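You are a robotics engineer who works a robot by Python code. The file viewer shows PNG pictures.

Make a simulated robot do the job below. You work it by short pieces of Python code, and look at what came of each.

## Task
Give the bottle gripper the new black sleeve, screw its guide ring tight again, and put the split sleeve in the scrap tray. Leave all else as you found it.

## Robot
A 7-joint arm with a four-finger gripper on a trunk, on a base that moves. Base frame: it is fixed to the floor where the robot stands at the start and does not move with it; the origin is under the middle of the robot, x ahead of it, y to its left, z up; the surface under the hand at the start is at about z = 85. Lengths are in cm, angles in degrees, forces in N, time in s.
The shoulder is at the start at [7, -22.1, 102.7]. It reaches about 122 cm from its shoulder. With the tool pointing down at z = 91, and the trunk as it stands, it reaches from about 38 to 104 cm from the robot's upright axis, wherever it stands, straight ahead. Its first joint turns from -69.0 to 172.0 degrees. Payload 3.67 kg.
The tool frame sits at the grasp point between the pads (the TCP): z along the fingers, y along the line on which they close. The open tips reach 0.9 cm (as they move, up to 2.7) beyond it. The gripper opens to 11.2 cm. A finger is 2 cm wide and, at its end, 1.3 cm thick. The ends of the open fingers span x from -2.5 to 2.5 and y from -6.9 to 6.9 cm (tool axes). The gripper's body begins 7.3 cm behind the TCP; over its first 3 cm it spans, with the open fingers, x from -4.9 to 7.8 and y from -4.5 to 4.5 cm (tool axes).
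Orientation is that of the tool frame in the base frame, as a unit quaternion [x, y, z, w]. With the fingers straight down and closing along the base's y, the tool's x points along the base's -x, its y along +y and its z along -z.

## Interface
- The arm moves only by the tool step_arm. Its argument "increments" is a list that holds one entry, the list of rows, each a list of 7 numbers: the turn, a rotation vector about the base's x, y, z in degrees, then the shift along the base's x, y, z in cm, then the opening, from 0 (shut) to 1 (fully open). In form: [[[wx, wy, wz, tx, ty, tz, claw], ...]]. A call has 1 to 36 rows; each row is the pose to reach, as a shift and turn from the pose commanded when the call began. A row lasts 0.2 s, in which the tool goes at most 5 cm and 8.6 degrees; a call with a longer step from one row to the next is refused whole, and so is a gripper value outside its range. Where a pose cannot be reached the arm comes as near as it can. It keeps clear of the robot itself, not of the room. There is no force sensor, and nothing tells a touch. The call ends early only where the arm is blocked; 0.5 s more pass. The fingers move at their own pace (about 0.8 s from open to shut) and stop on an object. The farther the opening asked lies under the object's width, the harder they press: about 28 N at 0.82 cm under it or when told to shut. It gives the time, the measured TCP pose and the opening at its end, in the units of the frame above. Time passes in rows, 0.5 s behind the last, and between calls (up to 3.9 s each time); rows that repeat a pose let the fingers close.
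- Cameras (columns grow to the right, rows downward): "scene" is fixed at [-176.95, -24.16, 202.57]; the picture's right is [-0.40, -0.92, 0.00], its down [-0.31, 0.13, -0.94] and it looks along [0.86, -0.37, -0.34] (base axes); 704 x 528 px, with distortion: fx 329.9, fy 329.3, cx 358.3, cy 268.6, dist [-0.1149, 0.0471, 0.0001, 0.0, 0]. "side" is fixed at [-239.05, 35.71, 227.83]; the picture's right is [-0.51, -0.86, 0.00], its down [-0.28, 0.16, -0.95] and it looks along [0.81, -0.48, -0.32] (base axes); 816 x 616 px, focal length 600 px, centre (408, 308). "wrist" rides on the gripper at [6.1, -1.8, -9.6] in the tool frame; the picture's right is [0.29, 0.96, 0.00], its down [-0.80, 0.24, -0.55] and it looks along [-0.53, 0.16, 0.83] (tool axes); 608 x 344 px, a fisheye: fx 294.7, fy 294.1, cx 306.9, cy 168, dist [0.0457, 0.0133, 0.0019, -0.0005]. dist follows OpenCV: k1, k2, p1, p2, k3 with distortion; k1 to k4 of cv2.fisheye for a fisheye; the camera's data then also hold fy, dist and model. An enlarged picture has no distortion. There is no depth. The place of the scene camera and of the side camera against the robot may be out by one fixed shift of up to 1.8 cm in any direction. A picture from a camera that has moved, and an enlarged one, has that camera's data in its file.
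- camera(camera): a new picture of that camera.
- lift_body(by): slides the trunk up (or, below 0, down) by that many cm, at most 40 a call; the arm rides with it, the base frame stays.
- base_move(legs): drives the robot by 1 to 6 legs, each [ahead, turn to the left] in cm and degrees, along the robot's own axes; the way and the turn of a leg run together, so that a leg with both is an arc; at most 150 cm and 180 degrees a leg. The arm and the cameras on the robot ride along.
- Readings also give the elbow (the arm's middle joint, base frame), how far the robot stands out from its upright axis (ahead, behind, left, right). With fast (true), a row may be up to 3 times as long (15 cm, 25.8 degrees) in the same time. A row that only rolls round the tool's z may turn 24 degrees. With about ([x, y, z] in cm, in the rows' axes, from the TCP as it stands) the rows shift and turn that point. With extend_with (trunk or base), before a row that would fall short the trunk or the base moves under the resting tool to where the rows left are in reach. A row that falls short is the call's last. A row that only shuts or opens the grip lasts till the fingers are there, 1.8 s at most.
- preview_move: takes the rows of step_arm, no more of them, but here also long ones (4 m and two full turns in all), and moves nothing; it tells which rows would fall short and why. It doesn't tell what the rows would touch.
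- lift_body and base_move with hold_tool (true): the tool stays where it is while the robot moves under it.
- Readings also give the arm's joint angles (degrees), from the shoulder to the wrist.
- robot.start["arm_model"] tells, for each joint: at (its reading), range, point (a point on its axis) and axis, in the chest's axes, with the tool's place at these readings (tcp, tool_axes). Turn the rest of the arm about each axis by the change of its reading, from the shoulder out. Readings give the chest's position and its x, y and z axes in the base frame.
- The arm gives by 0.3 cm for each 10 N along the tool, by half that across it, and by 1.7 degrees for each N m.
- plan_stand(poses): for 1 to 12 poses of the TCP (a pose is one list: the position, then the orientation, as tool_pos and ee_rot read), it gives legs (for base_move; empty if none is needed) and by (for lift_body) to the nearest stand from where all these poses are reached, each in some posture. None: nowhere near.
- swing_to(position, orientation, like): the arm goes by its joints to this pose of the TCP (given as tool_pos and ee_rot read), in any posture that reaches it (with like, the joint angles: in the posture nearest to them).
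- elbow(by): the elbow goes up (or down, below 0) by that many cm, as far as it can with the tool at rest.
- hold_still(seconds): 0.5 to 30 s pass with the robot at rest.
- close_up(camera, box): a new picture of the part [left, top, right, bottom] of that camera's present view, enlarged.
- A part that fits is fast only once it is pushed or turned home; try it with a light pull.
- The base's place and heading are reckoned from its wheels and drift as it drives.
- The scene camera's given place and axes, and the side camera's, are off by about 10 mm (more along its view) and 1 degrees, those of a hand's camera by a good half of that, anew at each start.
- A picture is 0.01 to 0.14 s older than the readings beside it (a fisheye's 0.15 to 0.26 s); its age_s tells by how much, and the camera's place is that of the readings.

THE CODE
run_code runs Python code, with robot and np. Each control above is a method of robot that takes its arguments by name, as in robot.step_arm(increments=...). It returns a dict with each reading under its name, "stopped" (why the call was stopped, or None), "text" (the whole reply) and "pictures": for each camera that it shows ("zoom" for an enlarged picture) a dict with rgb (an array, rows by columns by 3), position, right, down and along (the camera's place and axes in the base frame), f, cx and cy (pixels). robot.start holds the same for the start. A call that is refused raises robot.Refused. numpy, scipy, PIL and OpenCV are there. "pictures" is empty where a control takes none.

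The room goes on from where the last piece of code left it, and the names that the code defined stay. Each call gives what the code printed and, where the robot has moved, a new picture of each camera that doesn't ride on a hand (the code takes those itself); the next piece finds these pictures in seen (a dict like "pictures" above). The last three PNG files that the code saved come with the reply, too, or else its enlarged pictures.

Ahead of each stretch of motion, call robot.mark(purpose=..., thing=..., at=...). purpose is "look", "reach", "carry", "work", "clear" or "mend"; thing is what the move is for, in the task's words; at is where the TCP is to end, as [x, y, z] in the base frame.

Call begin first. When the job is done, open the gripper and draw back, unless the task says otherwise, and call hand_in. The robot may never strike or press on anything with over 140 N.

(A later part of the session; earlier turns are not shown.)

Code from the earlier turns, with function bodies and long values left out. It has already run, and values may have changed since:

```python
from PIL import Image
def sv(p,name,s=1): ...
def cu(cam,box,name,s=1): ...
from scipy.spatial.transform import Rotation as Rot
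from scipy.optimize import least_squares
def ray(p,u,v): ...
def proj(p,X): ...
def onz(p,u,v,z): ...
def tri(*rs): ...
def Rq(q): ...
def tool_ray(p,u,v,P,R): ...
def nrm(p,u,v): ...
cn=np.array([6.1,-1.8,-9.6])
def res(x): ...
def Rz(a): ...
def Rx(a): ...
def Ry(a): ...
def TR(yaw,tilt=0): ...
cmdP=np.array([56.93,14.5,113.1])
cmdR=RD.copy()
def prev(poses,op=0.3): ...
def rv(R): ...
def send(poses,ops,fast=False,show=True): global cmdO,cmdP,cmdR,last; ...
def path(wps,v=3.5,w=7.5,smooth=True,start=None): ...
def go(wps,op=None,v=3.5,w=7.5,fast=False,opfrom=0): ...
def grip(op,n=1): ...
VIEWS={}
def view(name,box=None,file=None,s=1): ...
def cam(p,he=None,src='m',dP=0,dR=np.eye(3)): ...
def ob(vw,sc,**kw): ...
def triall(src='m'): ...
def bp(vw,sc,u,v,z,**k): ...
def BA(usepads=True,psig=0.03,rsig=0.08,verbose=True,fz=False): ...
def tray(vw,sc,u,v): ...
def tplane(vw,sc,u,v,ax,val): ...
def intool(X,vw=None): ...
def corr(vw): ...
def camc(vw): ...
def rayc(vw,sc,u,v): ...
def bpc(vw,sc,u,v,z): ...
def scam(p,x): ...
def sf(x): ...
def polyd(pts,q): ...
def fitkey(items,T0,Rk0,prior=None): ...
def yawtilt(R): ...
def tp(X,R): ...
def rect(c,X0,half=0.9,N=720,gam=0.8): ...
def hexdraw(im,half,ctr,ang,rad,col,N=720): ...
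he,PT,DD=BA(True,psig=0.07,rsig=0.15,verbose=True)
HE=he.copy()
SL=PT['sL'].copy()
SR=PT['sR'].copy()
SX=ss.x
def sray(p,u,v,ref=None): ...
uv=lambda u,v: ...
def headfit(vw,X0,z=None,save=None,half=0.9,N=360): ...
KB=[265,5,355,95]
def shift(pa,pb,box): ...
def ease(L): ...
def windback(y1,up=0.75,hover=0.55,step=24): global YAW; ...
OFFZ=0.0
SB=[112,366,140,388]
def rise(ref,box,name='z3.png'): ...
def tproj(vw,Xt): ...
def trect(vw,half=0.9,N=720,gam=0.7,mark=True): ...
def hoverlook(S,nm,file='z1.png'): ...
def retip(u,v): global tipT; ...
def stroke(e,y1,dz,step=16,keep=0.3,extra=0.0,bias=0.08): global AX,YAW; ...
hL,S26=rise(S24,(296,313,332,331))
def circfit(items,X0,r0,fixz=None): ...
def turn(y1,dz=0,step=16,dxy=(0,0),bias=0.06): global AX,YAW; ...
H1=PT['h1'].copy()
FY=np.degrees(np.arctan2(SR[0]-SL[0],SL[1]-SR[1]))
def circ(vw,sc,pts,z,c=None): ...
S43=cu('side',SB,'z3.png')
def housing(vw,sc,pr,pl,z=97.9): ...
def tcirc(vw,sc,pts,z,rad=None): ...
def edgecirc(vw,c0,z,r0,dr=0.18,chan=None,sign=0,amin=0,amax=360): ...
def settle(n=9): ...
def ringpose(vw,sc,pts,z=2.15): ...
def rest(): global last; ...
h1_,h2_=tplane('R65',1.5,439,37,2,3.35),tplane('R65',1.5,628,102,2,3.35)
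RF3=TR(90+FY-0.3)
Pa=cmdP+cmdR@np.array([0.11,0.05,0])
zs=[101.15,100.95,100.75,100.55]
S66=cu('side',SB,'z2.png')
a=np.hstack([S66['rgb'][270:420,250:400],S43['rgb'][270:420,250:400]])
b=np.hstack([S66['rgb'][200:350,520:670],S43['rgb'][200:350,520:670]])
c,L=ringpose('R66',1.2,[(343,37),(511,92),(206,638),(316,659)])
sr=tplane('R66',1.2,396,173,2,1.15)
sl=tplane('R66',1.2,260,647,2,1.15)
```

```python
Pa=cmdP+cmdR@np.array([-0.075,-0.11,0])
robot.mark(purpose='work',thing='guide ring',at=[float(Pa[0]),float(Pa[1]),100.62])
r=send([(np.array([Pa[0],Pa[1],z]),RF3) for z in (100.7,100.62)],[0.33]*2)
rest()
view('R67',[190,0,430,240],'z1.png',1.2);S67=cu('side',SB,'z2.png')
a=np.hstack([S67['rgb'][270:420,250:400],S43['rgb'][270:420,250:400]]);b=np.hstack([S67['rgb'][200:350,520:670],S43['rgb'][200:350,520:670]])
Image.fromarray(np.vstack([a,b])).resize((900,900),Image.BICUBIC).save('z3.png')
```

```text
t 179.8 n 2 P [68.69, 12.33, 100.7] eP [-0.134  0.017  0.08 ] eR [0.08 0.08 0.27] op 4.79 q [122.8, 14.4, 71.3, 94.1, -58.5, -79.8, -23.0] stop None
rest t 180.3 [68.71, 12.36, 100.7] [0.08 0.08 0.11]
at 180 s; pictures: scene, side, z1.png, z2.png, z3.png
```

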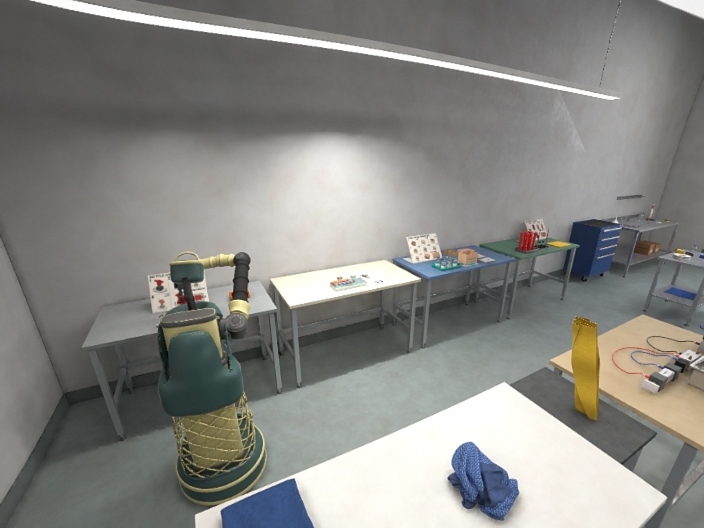

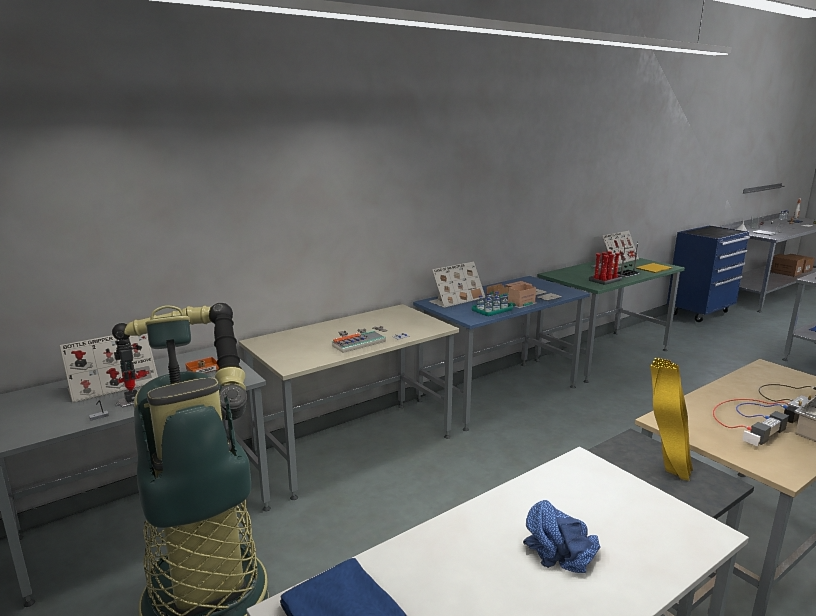

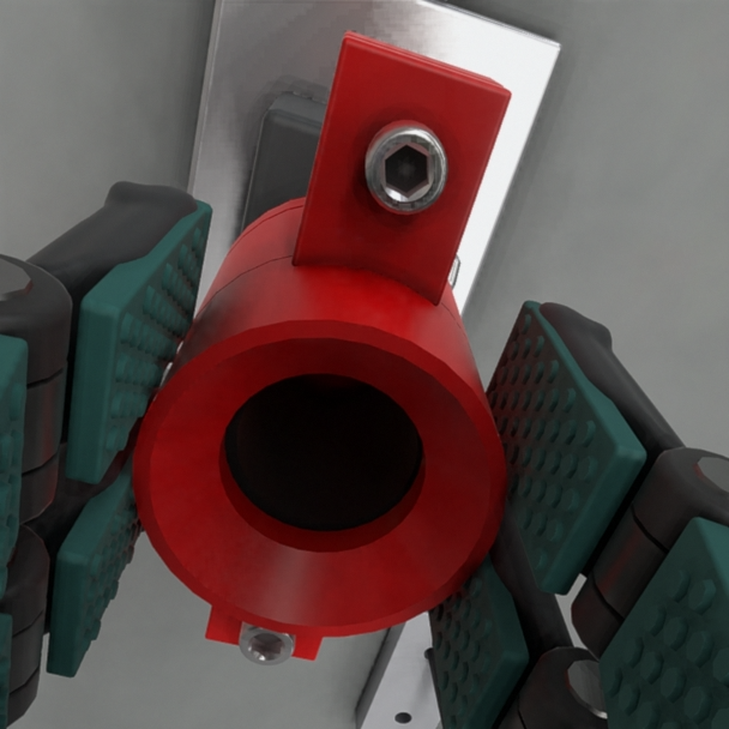

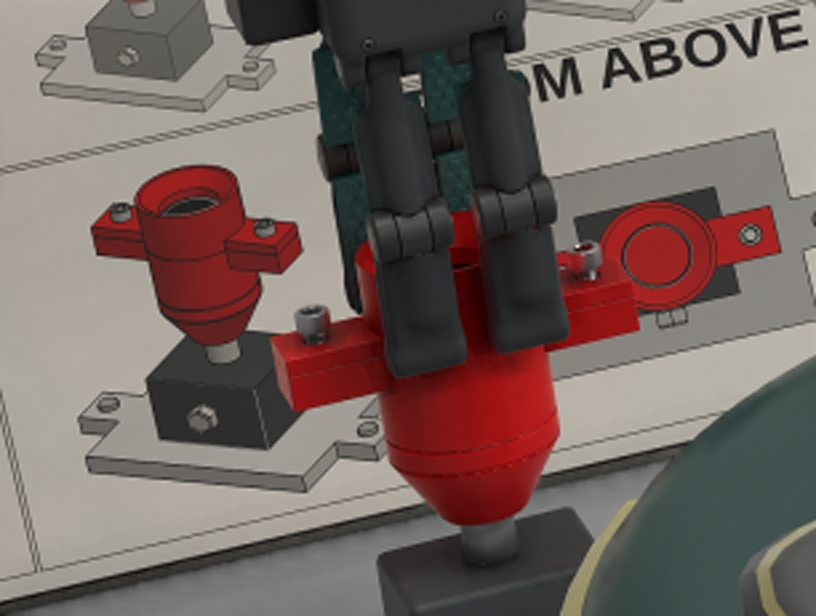

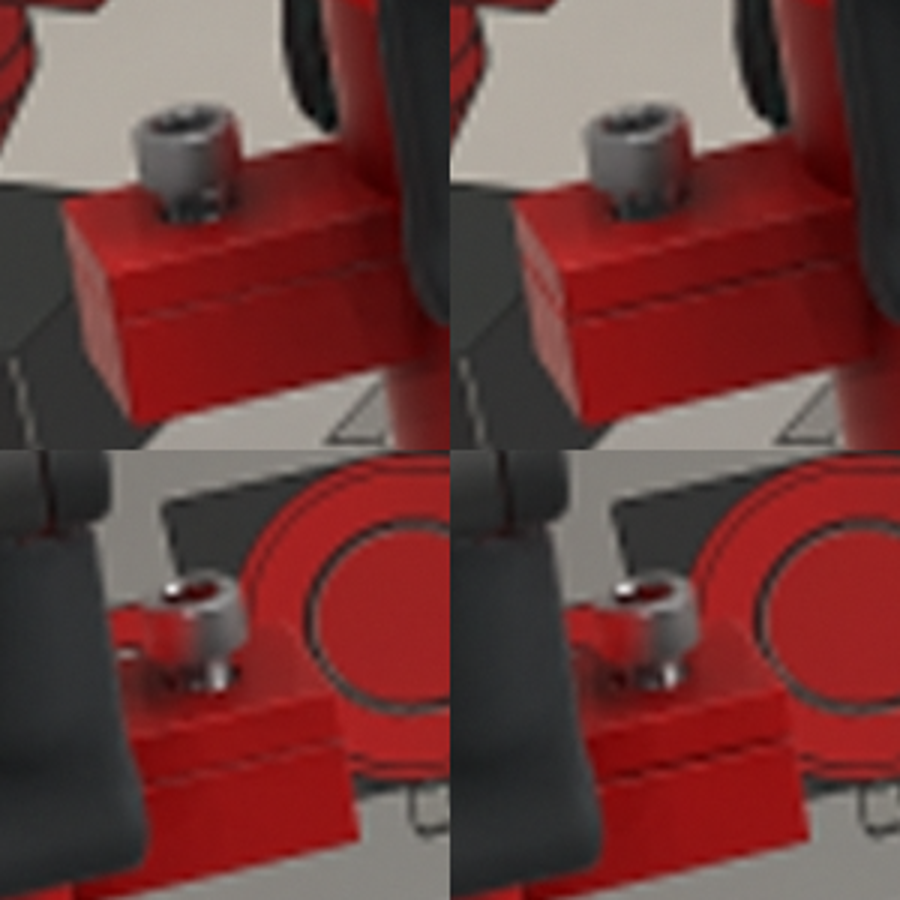

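```python
Pa=cmdP.copy()
robot.mark(purpose='clear',thing='guide ring',at=[float(Pa[0]),float(Pa[1]),105])
r=send([(np.array([Pa[0],Pa[1],z]),RF3) for z in (100.65,100.65,100.7,102,104,105,105)],[0.45,0.56,.58,.58,.58,.58,.58])
view('R68',[200,0,420,200],'z1.png',1.5);view('R68r',[290,0,360,70]);view('R68l',[245,120,315,190])
S68=cu('side',SB,'z2.png')
c=cam(VIEWS['R68r']);hr=headfit('R68r',SR+[0,0,.4])[0];hl=headfit('R68l',SL+[0,0,.4])[0];print(hr,hl)
Image.fromarray(np.hstack([rect(cam(VIEWS['R68l']),hl,0.7,560),rect(cam(VIEWS['R68r']),hr,0.7,560)])).save('z3.png')
```

```text
t 182.1 n 7 P [68.87, 12.25, 104.91] eP [ 0.046 -0.063 -0.09 ] eR [-0.09  0.24  0.11] op 6.47 q [124.8, 14.3, 72.9, 91.8, -56.3, -83.0, -24.3] stop None
[69.26  8.45 99.56] [68.579 16.389 99.545]
at 182 s; pictures: scene, side, z1.png, z2.png, z3.png
```

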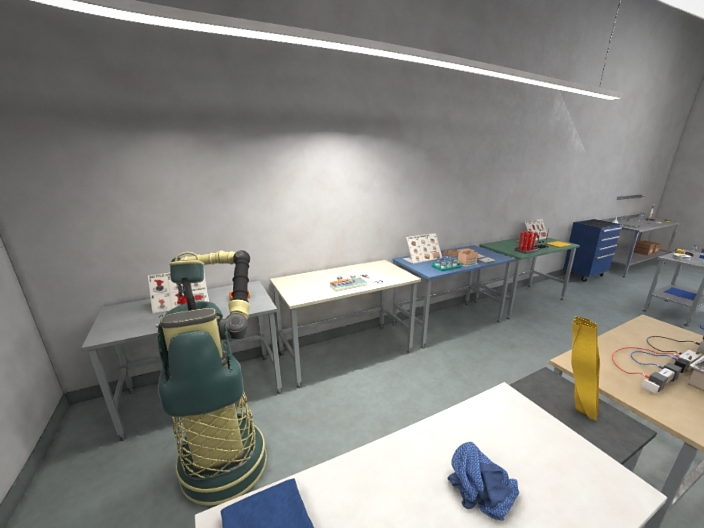

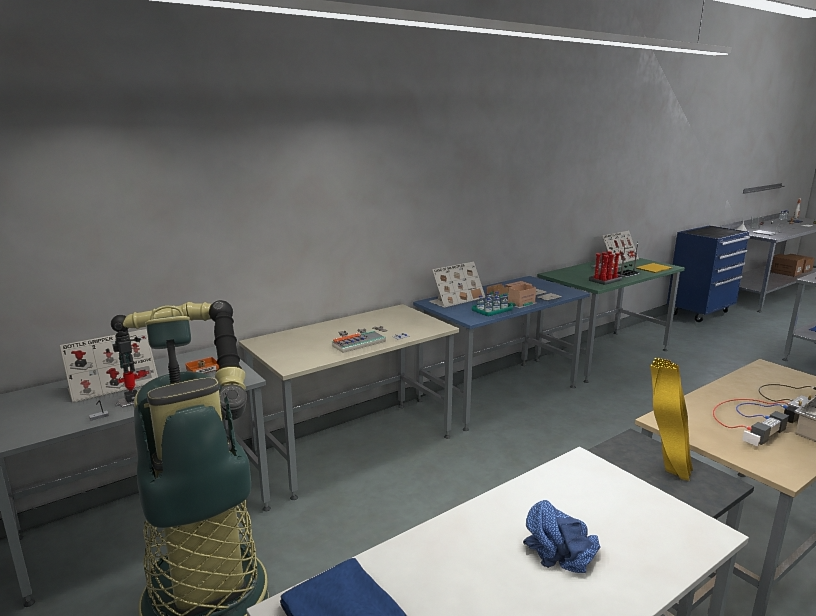

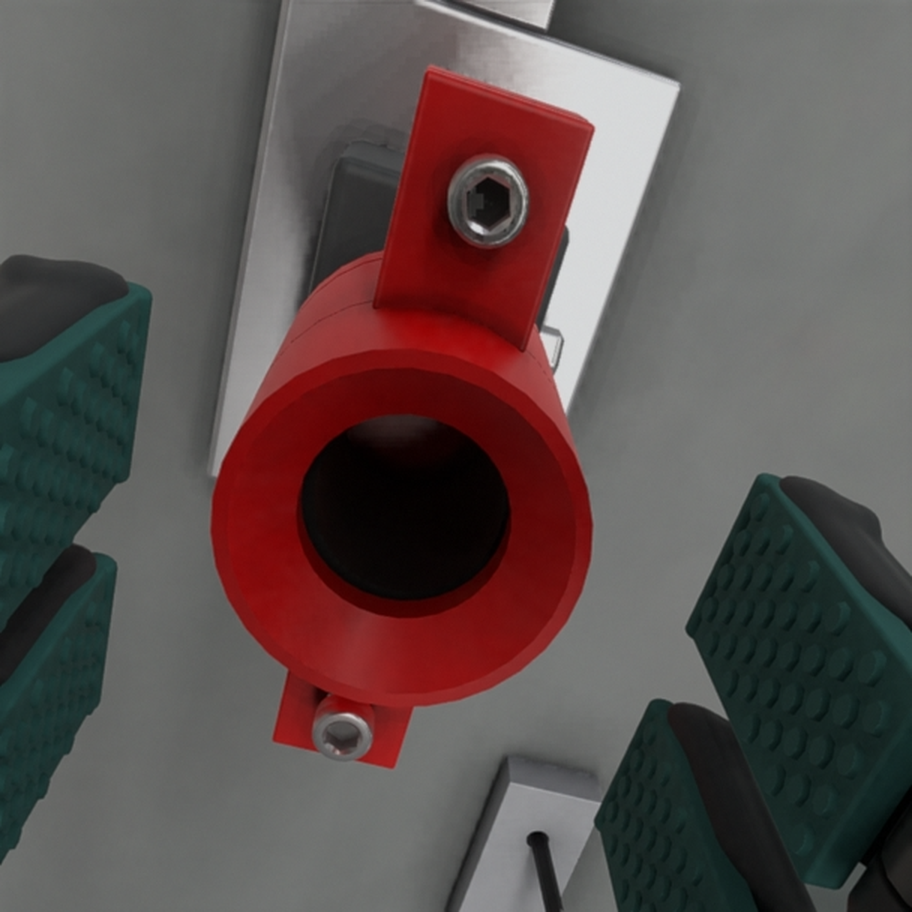

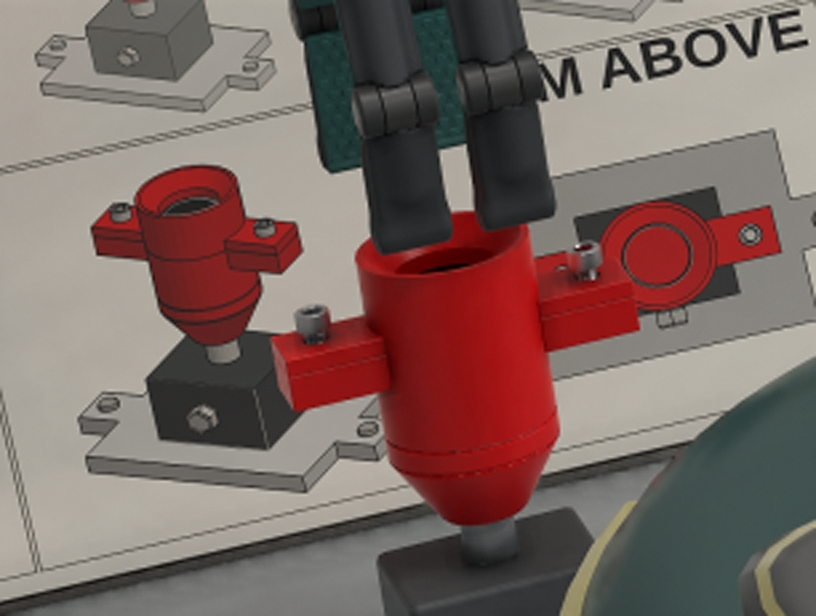

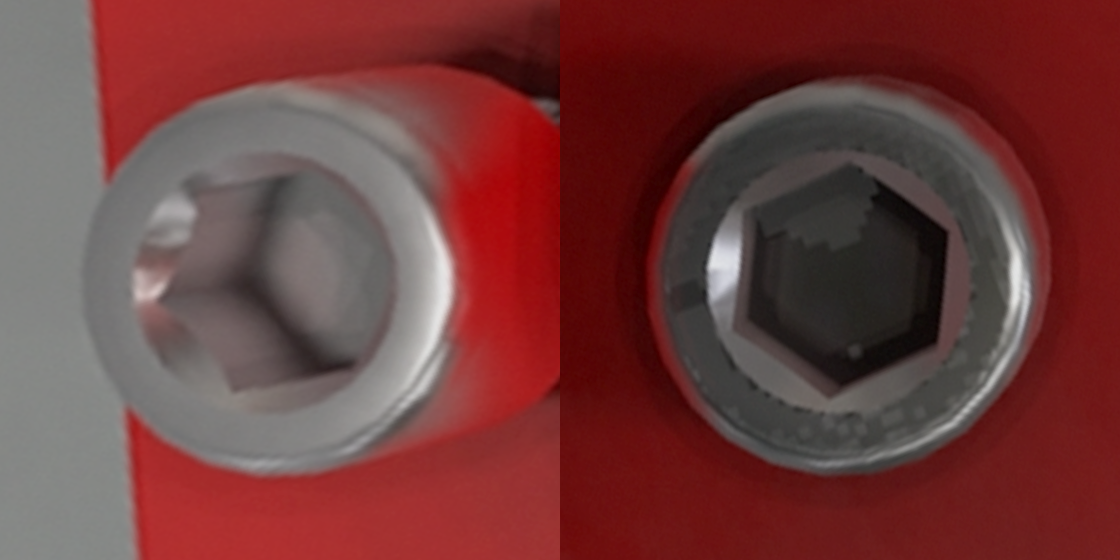

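```python
RR=TR(150,8.5)
TK0=H1-[0,0,0.72];TK0=TK0+RR[:,2]*0.75
Ppre=TK0-RR@np.array([1.7,0,9.45+5.5]);print(TK0,Ppre)
robot.mark(purpose='reach',thing='hex key',at=[float(a) for a in Ppre])
r=go([([62,21,105],TR(125,4)),(Ppre,RR)],op=0.3,w=8.3)
rest()
view('K69',[200,20,400,220],'z1.png',1.5);S69=cu('side',[80,380,120,422],'z2.png')
```

```text
[59.597 26.55  85.019] [56.227 28.496 99.553]
t 184.1 n 8 P [55.96, 28.38, 99.58] eP [-0.267 -0.116  0.027] eR [0.02 0.07 0.25] op 3.36 q [121.7, -1.4, 80.7, 96.1, -66.1, -82.6, -57.5] stop None
rest t 184.6 [56.17, 28.57, 99.63] [0.05 0.18 0.25]
at 185 s; pictures: scene, side, z1.png, z2.png
```

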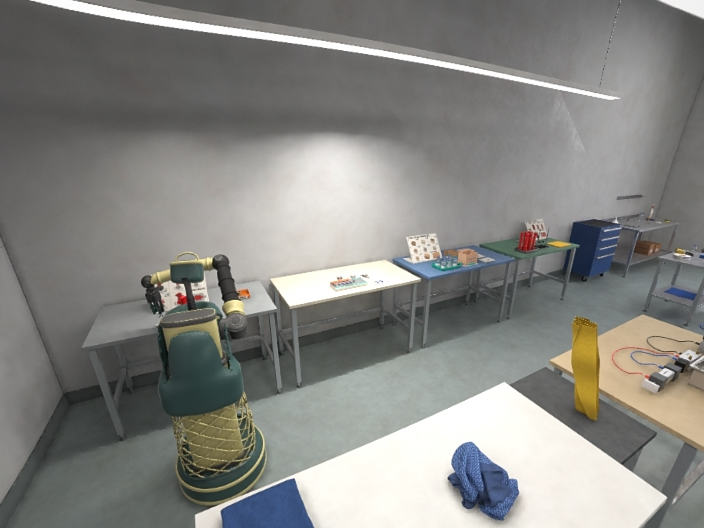

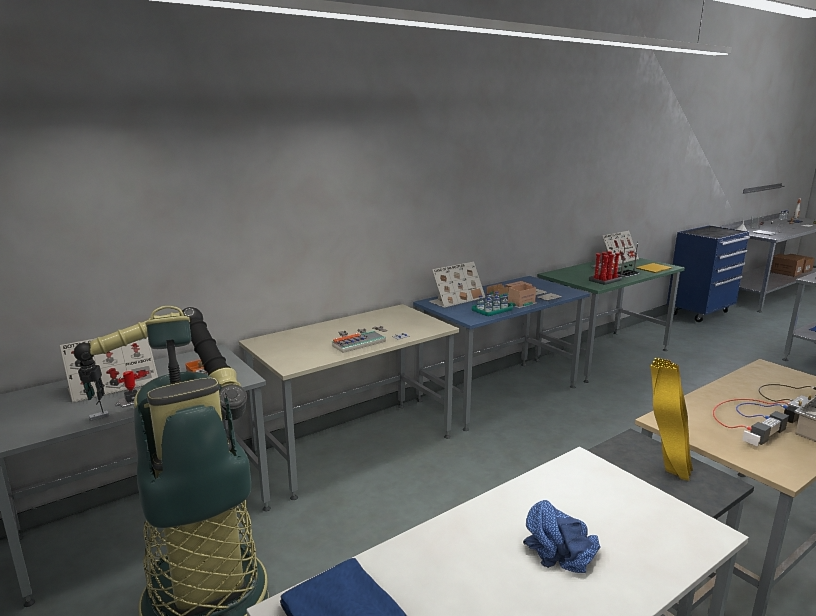

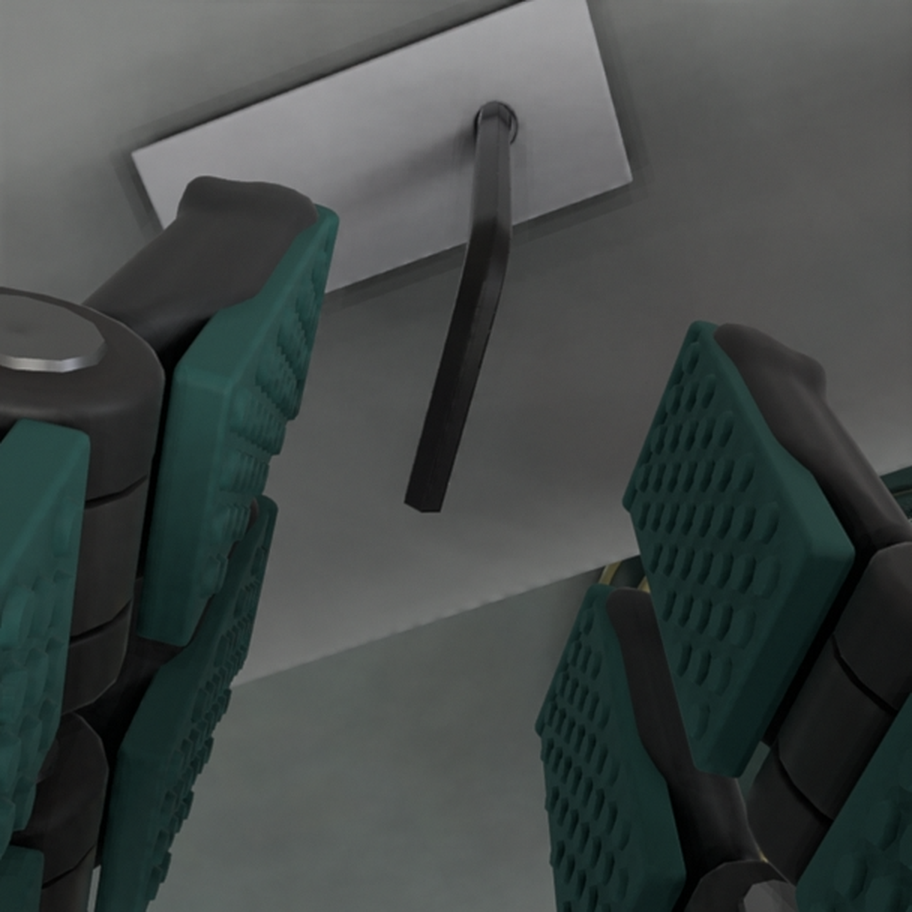

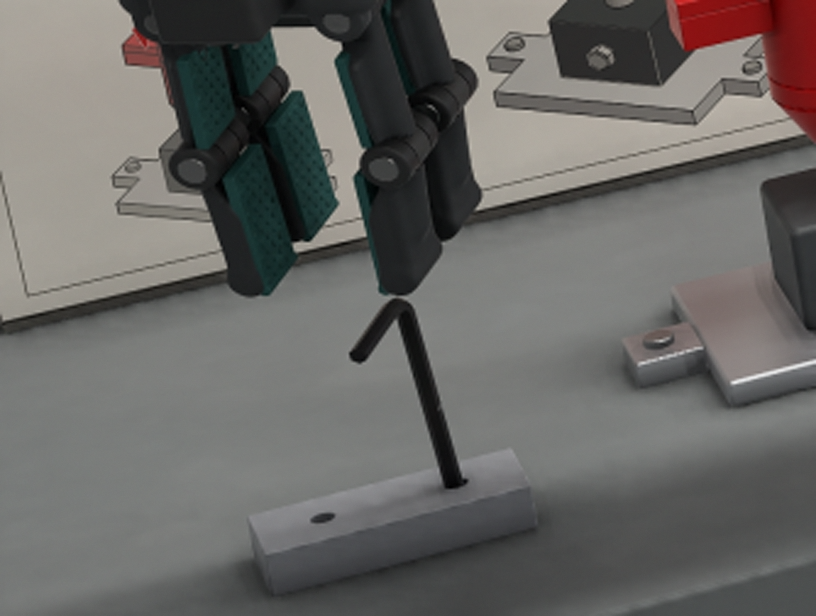

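```python
def viewcorr(vw,sc,pts):
    "pose of this view from known points"
    def f(x):
        c=cam(VIEWS[vw],dP=x[:3],dR=Rot.from_rotvec(np.radians(x[3:])).as_matrix())
        return np.concatenate([(proj(c,PT[k])-(np.array(uv)+.5)/sc+.5)/c['f']*300/0.3 for k,uv in pts.items()]+[x[:3]/.07,x[3:]/.15])
    s=least_squares(f,np.zeros(6));DD[tuple(VIEWS[vw]['mP'])]=s.x;print('corr',s.x,s.fun[:-6].round(1))
viewcorr('K69',1.5,dict(h1=(496,124),b1=(632,181),b3=(131,153)))
items=[(camc('K69'),1.5,[(495,125),(491,190),(474,310),(447,420)],[(-1,(424,504))]),(scam(S69,SX),1,[(453,478),(430,400),(408,325),(378,331)],[(-1,(356,357))])]
TK,RK=fitkey(items,TK0,RR,prior=lambda T,R:[(T[2]-85.02)*1.0]+list((T+R[:,2]*-0.72-(H1-[0,0,0.73]))[:2]*0.5))
Pc,Rc=corr('K69');print(TK,yawtilt(RK),rv(Rc.T@RK),Rc.T@(TK-Pc))
tipT=np.array([1.65,0,9.45])
Rg=RK@Rc.T@cmdR
Pg=TK-RK@tipT-(Pc-cmdP)*0.6
robot.mark(purpose='reach',thing='hex key',at=[float(a) for a in Pg])
r=go([(Pg,RK)],op=0.15,v=2.5);rest()
view('K70',[215,20,385,220],'z1.png',1.5)
```

```text
corr [ 0.003 -0.114 -0.117 -0.127  0.028  0.022] [ 0.4  1.  -1.2 -1.2  1.2 -0.1]
res cm [-0.01 -0.    0.   -0.05 -0.05  0.04  0.01 -0.02 -0.04 -0.04  0.1   0.01 -0.02  0.01 -0.01]
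[59.624 26.53  84.995] (np.float64(151.19549040454828), np.float64(9.35034179597598), np.float64(148.2062772253419)) [-0.177  0.986 -0.96 ] [ 1.8   -0.082 14.937]
t 185.8 n 4 P [56.81, 28.16, 94.06] eP [-0.114  0.014 -0.016] eR [0.06 0.08 0.08] op 1.66 q [119.1, -2.0, 77.6, 97.8, -69.8, -79.9, -56.9] stop None
rest t 186.3 [56.84, 28.16, 94.04] [0.06 0.08 0.08]
at 186 s; pictures: scene, side, z1.png
```

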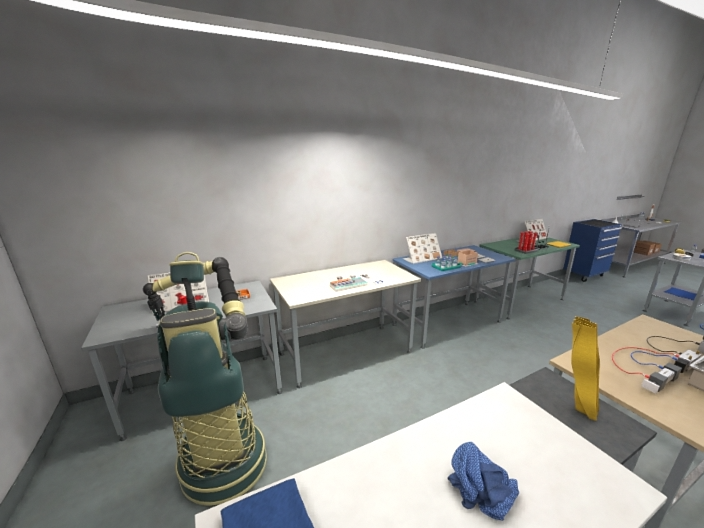

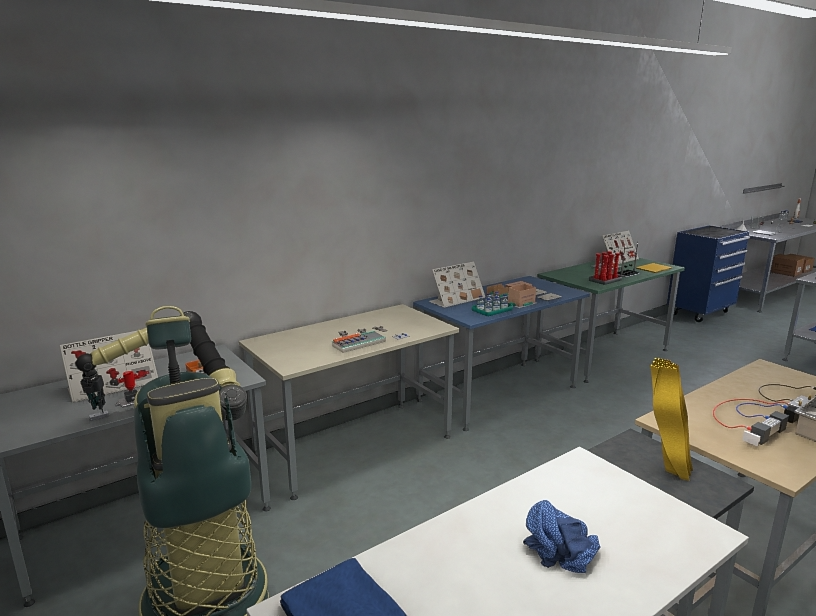

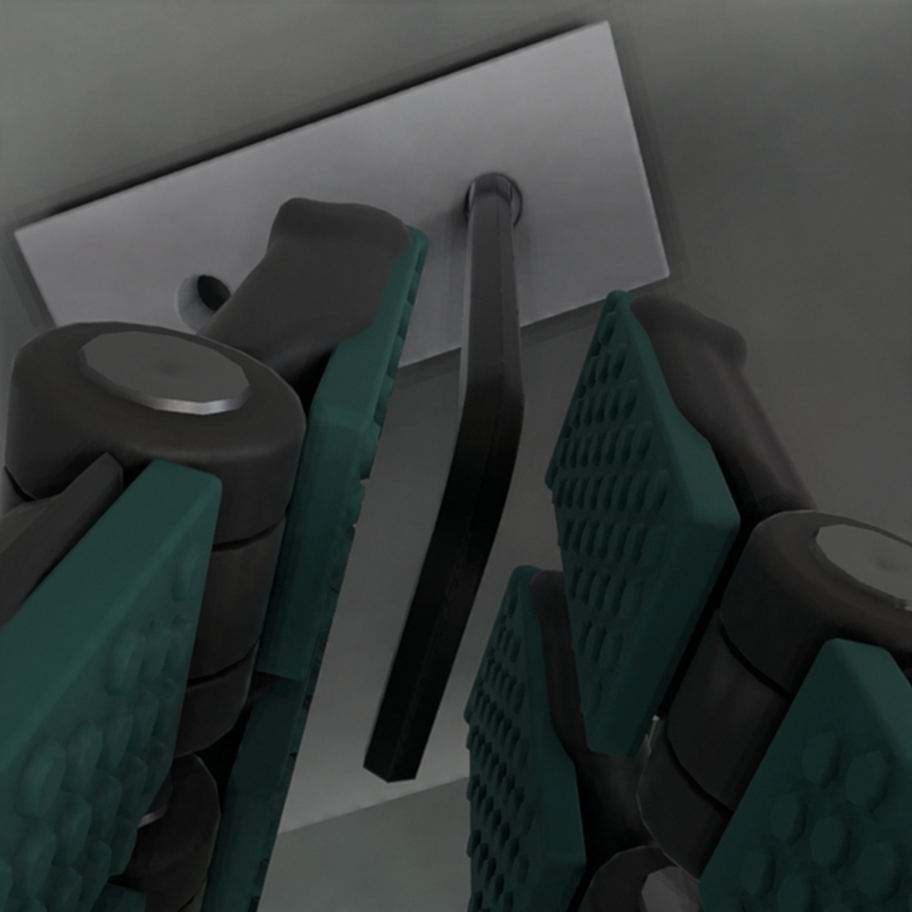

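```python
viewcorr('K70',1.5,dict(h1=(494,203),b1=(670,275),b2=(608,21),b3=(14,232)))
items.append((camc('K70'),1.5,[(493,215),(492,310),(467,530),(431,650)],[(-1,(391,769))]))
TK,RK=fitkey(items,TK,RK,prior=lambda T,R:[(T[2]-85.0)*1.0])
Pc,Rc=corr('K70');print(Rc.T@(TK-Pc),rv(Rc.T@RK))
robot.mark(purpose='reach',thing='hex key',at=[float(a) for a in cmdP])
r=grip(0.0)
tipT=np.array([1.58,-0.045,9.42])
AX=np.array([68.40,16.44,99.26]);YAW=220
wps=[(cmdP-cmdR[:,2]*2.5,cmdR,1.5),tp([60.5,25,96],TR(165,4)),tp(AX+[-1.2,1.5,3.8],TR(212,0)),tp(AX+[0,0,1.5],TR(220))+(2,)]
robot.mark(purpose='carry',thing='hex key',at=[float(a) for a in wps[-1][0]])
r=go(wps,w=8.3);rest()
view('K71',KB);trect('K71').save('z1.png');S71=cu('side',SB,'z2.png')
Image.fromarray(S71['rgb']).crop((260,240,370,350)).resize((880,880),Image.BICUBIC).save('z3.png')
```

```text
corr [ 0.047 -0.095 -0.038 -0.073 -0.025  0.004] [ 1.   0.9 -1.3  0.4 -0.  -1.4  0.5 -0. ]
res cm [-0.01  0.01  0.02 -0.02 -0.03  0.03  0.   -0.03 -0.05 -0.02  0.13  0.01 -0.01 -0.01 -0.02 -0.05 -0.03  0.03 -0.01]
[ 1.658 -0.06   9.403] [0.158 0.081 0.084]
t 186.8 n 1 P [56.89, 27.98, 94.16] eP [-0.034 -0.166  0.084] eR [ 0.14 -0.06  0.09] op 0.54 q [119.0, -1.9, 77.6, 97.8, -69.8, -79.8, -56.9] stop None
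t 189.9 n 13 P [67.23, 15.39, 110.15] eP [ 0.011  0.    -0.03 ] eR [-0.03 -0.25 -0.01] op 0.54 q [113.9, 12.8, 92.9, 88.5, -66.9, -98.5, -142.1] stop None
rest t 190.4 [67.21, 15.21, 110.08] [ 0.04 -0.11 -0.01]
at 190 s; pictures: scene, side, z1.png, z2.png, z3.png
```

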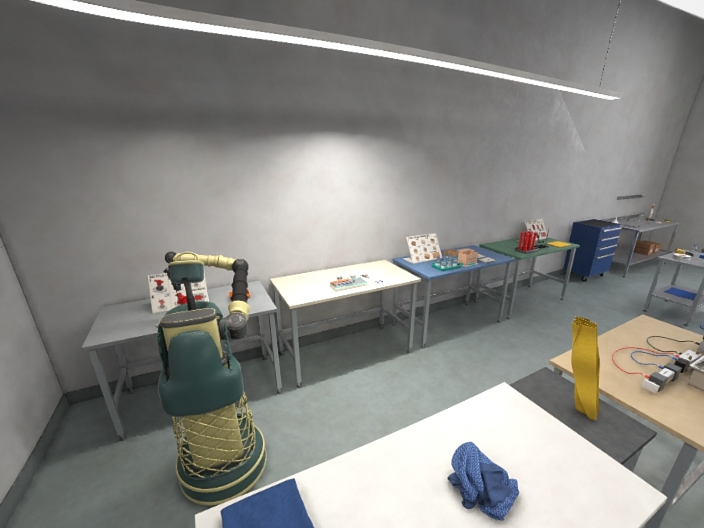

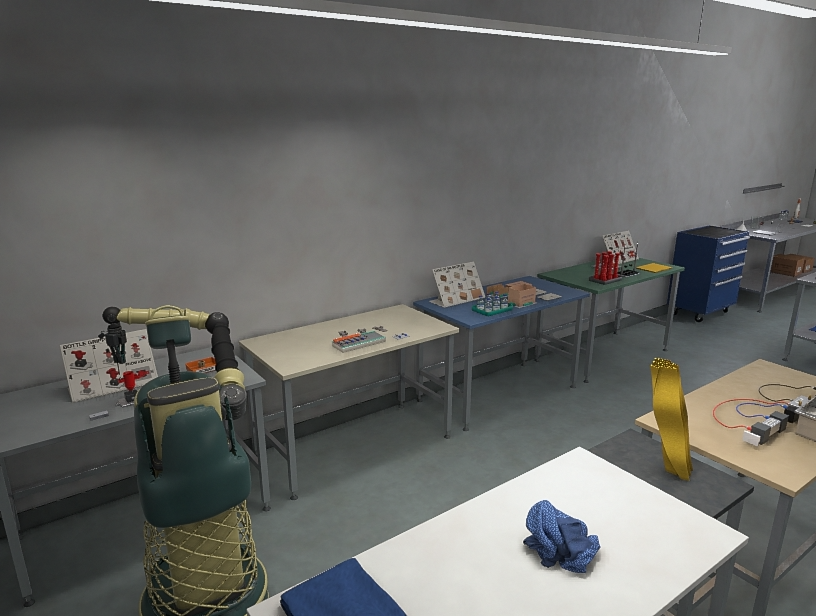

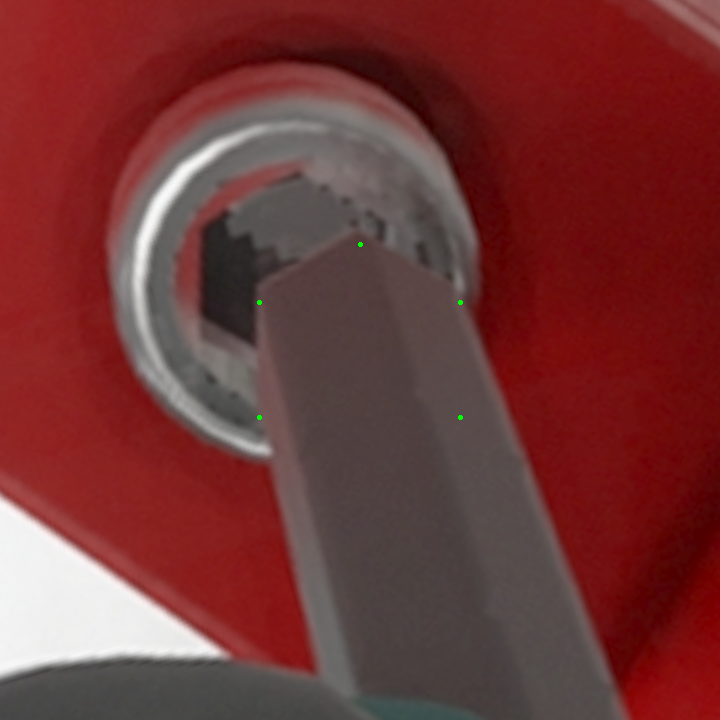

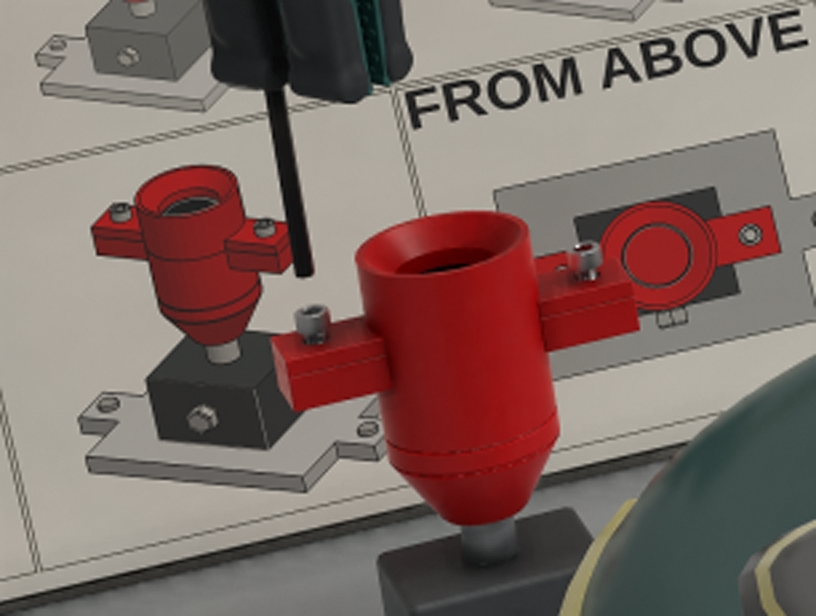

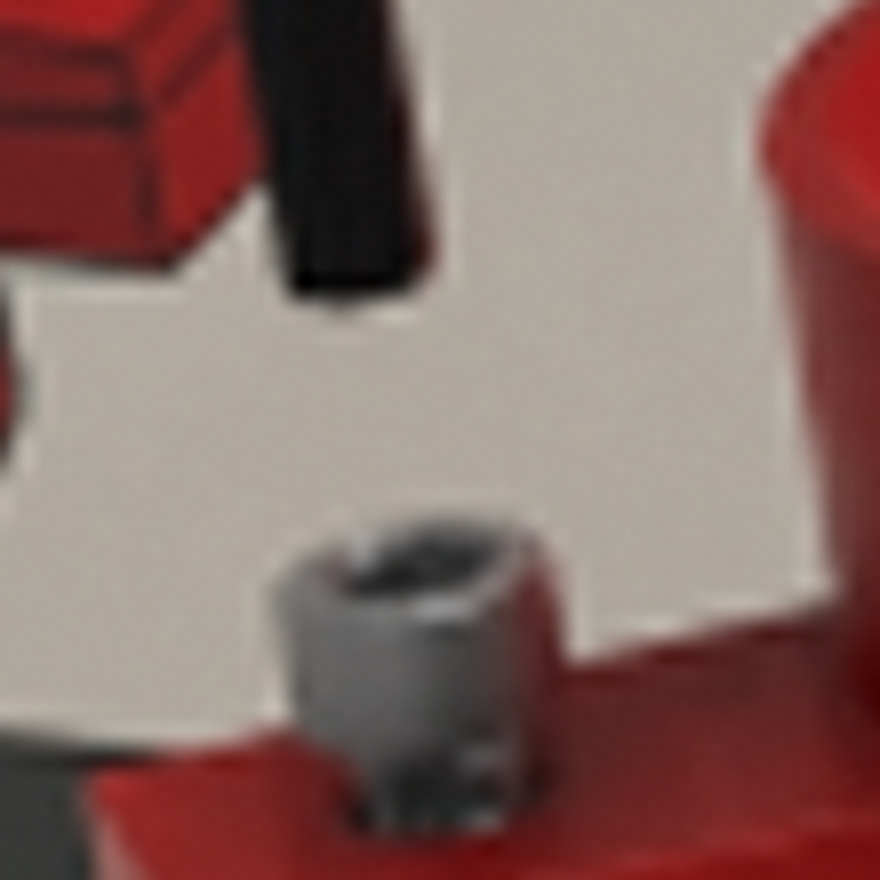

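```python
def hoverlook(S,nm,file='z1.png'):
    rest();view(nm,KB)
    h=headfit(nm,S);t=intool(h[0],nm)
    o=cn+HE[:3];zz=tipT[2]+(cmdP+cmdR@tipT)[2]-OFFZ-S[2];t2=o+(t-o)*(zz-o[2])/(t[2]-o[2])
    print('head',h[0],'r %.3f res %.4f'%h[1:3],'off',(t2-tipT).round(3),'raw',(t-tipT).round(3))
    if file: trect(nm).save(file)
    return (t2-tipT)*[1,1,0]
retip(359,232);tipT[2]=9.42
h=headfit('K71',SL+[0,0,.4]);t=intool(h[0],'K71');o=cn+HE[:3];t2=o+(t-o)*(9.42+1.25-o[2])/(t[2]-o[2]);e=(t2-tipT)*[1,1,0];print(e,tipT)
AX=cmdP+cmdR@(tipT+e*0.8);AX[2]=99.2;print(AX)
robot.mark(purpose='reach',thing='left screw of the guide ring',at=[float(a) for a in tp(AX,TR(YAW))[0]])
r=go([tp(AX+[0,0,.58],TR(YAW))],v=1)
e=hoverlook(SL+[0,0,.4],'K72');S72=cu('side',SB,'z2.png')
```

```text
[-0.086 -0.09   0.   ] [ 1.611 -0.048  9.42 ]
[68.323 16.473 99.2  ]
t 191.1 n 2 P [67.13, 15.3, 109.13] eP [ 0.01  -0.101 -0.07 ] eR [-0.11 -0.04 -0.01] op 0.54 q [113.5, 13.0, 92.4, 89.2, -67.1, -97.7, -141.7] stop None
rest t 191.6 [67.15, 15.3, 109.15] [ 0.    0.   -0.01]
head [68.442 16.349 99.545] r 0.483 res 0.0047 off [0.042 0.077 0.235] raw [0.053 0.074 0.185]
at 192 s; pictures: scene, side, z1.png, z2.png
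```

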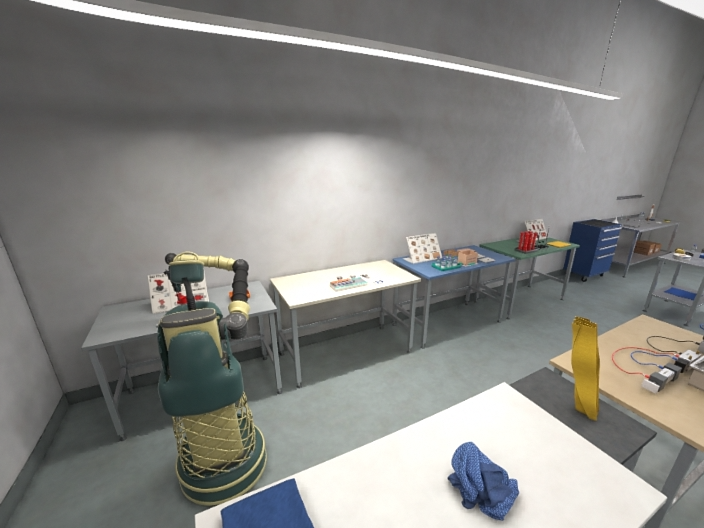

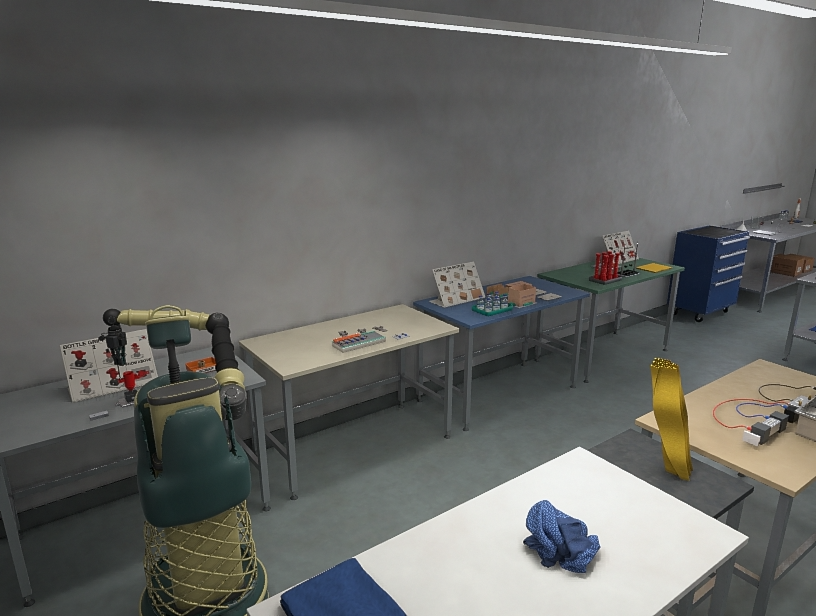

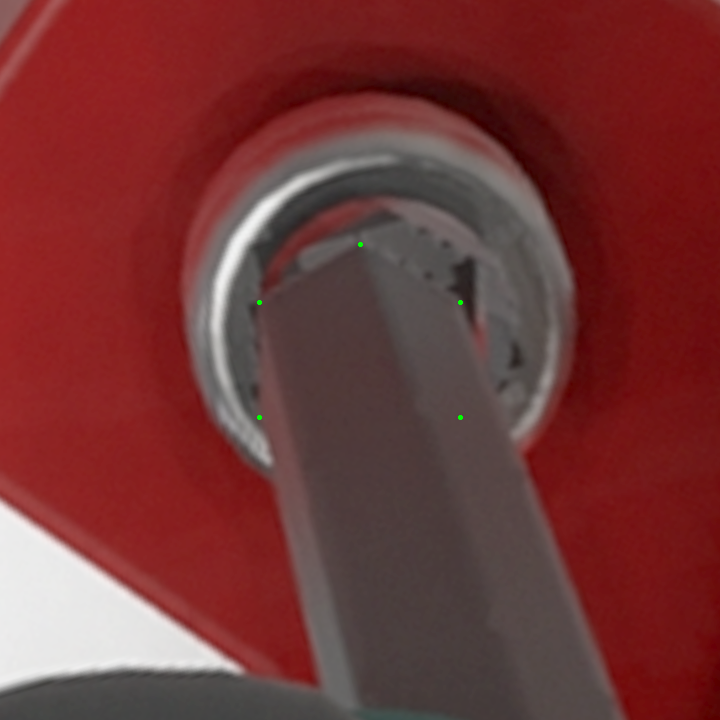

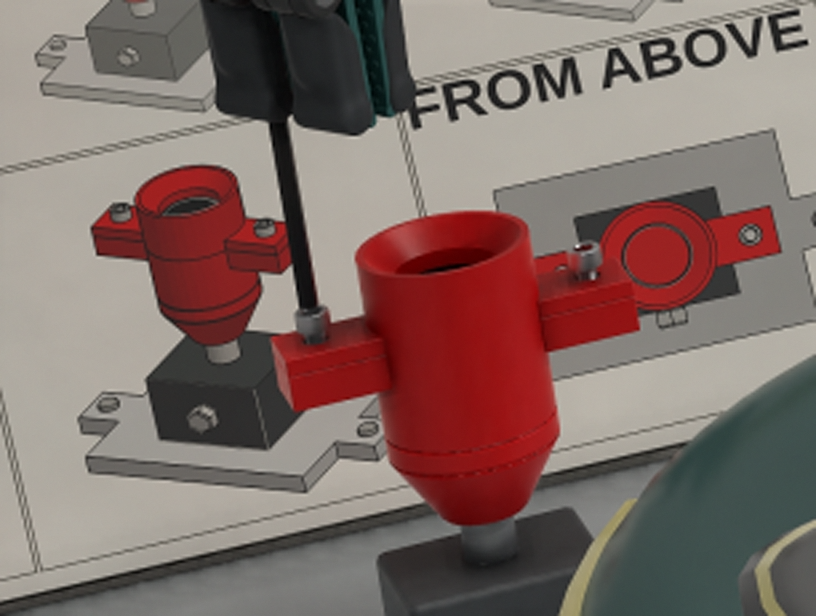

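```python
AX[:2]=[68.385,16.445]
robot.mark(purpose='work',thing='left screw of the guide ring',at=[float(a) for a in tp(AX,TR(-80))[0]])
r=stroke(e*0.8,-80,-0.083,keep=0.1,bias=0.045,step=14)
rest();view('K73',KB);trect('K73').save('z2.png')
hL,S73=rise(S26,(296,313,332,331))
```

```text
t 197.2 n 26 P [68.67, 14.81, 108.51] eP [-0.042 -0.057 -0.027] eR [0.16 0.01 0.07] op 0.54 q [149.1, -2.9, 41.5, 87.7, -19.3, -67.6, 125.7] stop None
rest t 197.7 [68.66, 14.81, 108.51] [ 0.09 -0.07  0.14]
head rise cm -0.086 dx 0.06 q 0.93
at 198 s; pictures: scene, side, z2.png, z3.png
```

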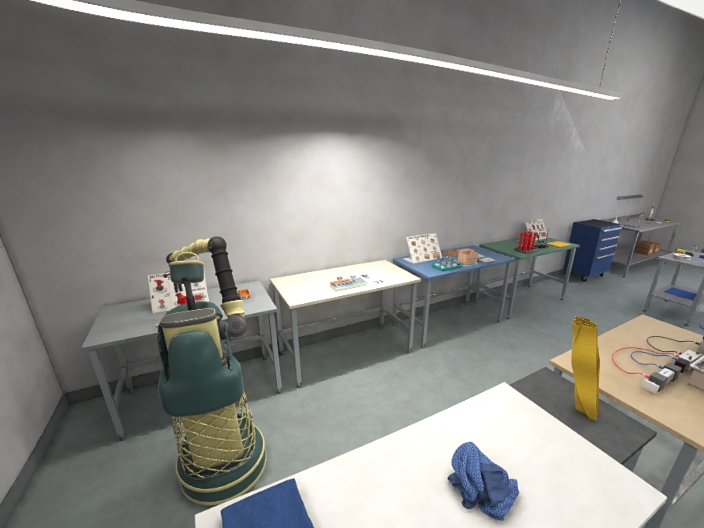

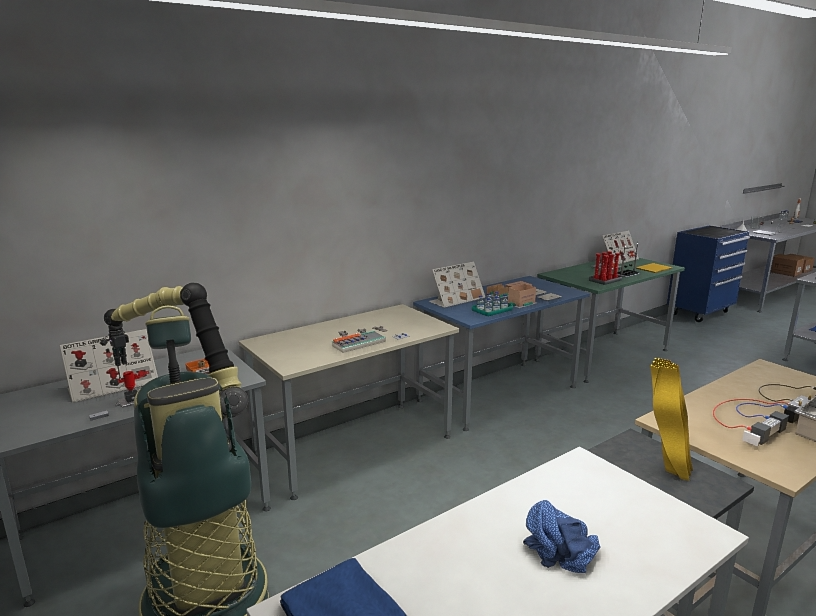

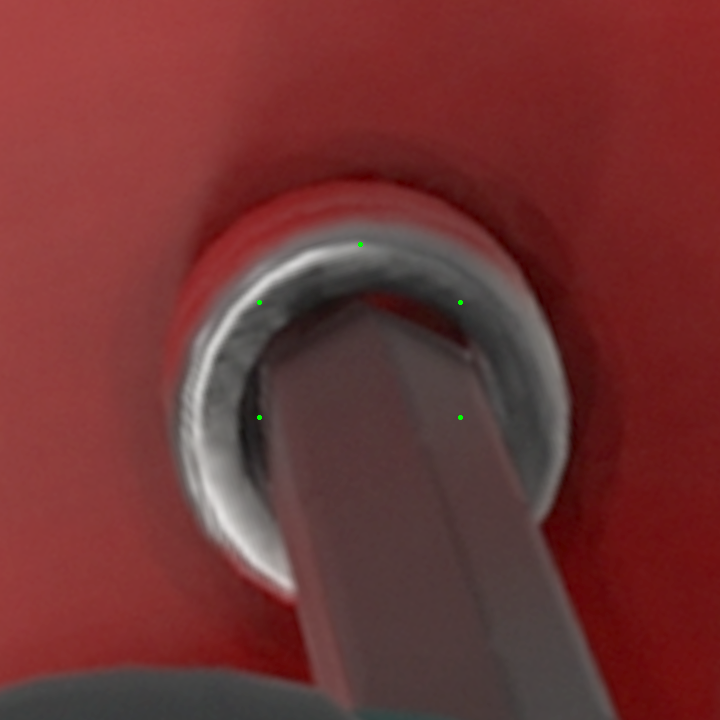

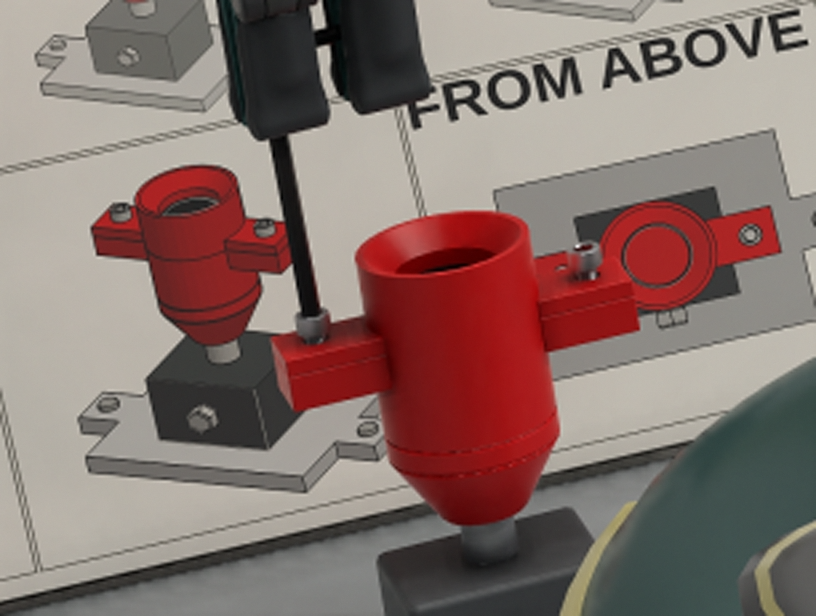

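```python
tipT[0]-=0.06
robot.mark(purpose='work',thing='left screw of the guide ring',at=[float(a) for a in tp(AX,TR(221))[0]])
r=windback(221,up=0.8,hover=0.58)
e=hoverlook(SL+[0,0,0.32],'K74');print(AX)
```

```text
t 201.3 n 17 P [67.1, 15.39, 109.04] eP [-0.146 -0.002 -0.077] eR [0.21 0.08 0.22] op 0.54 q [112.9, 13.0, 93.2, 88.9, -67.5, -98.2, -142.9] stop None
rest t 201.8 [67.11, 15.39, 109.05] [0.21 0.08 0.11]
head [68.267 16.447 99.465] r 0.484 res 0.0043 off [-0.011  0.051  0.232] raw [0.002 0.047 0.167]
[68.385 16.445 99.117]
at 202 s; pictures: scene, side, z1.png
```

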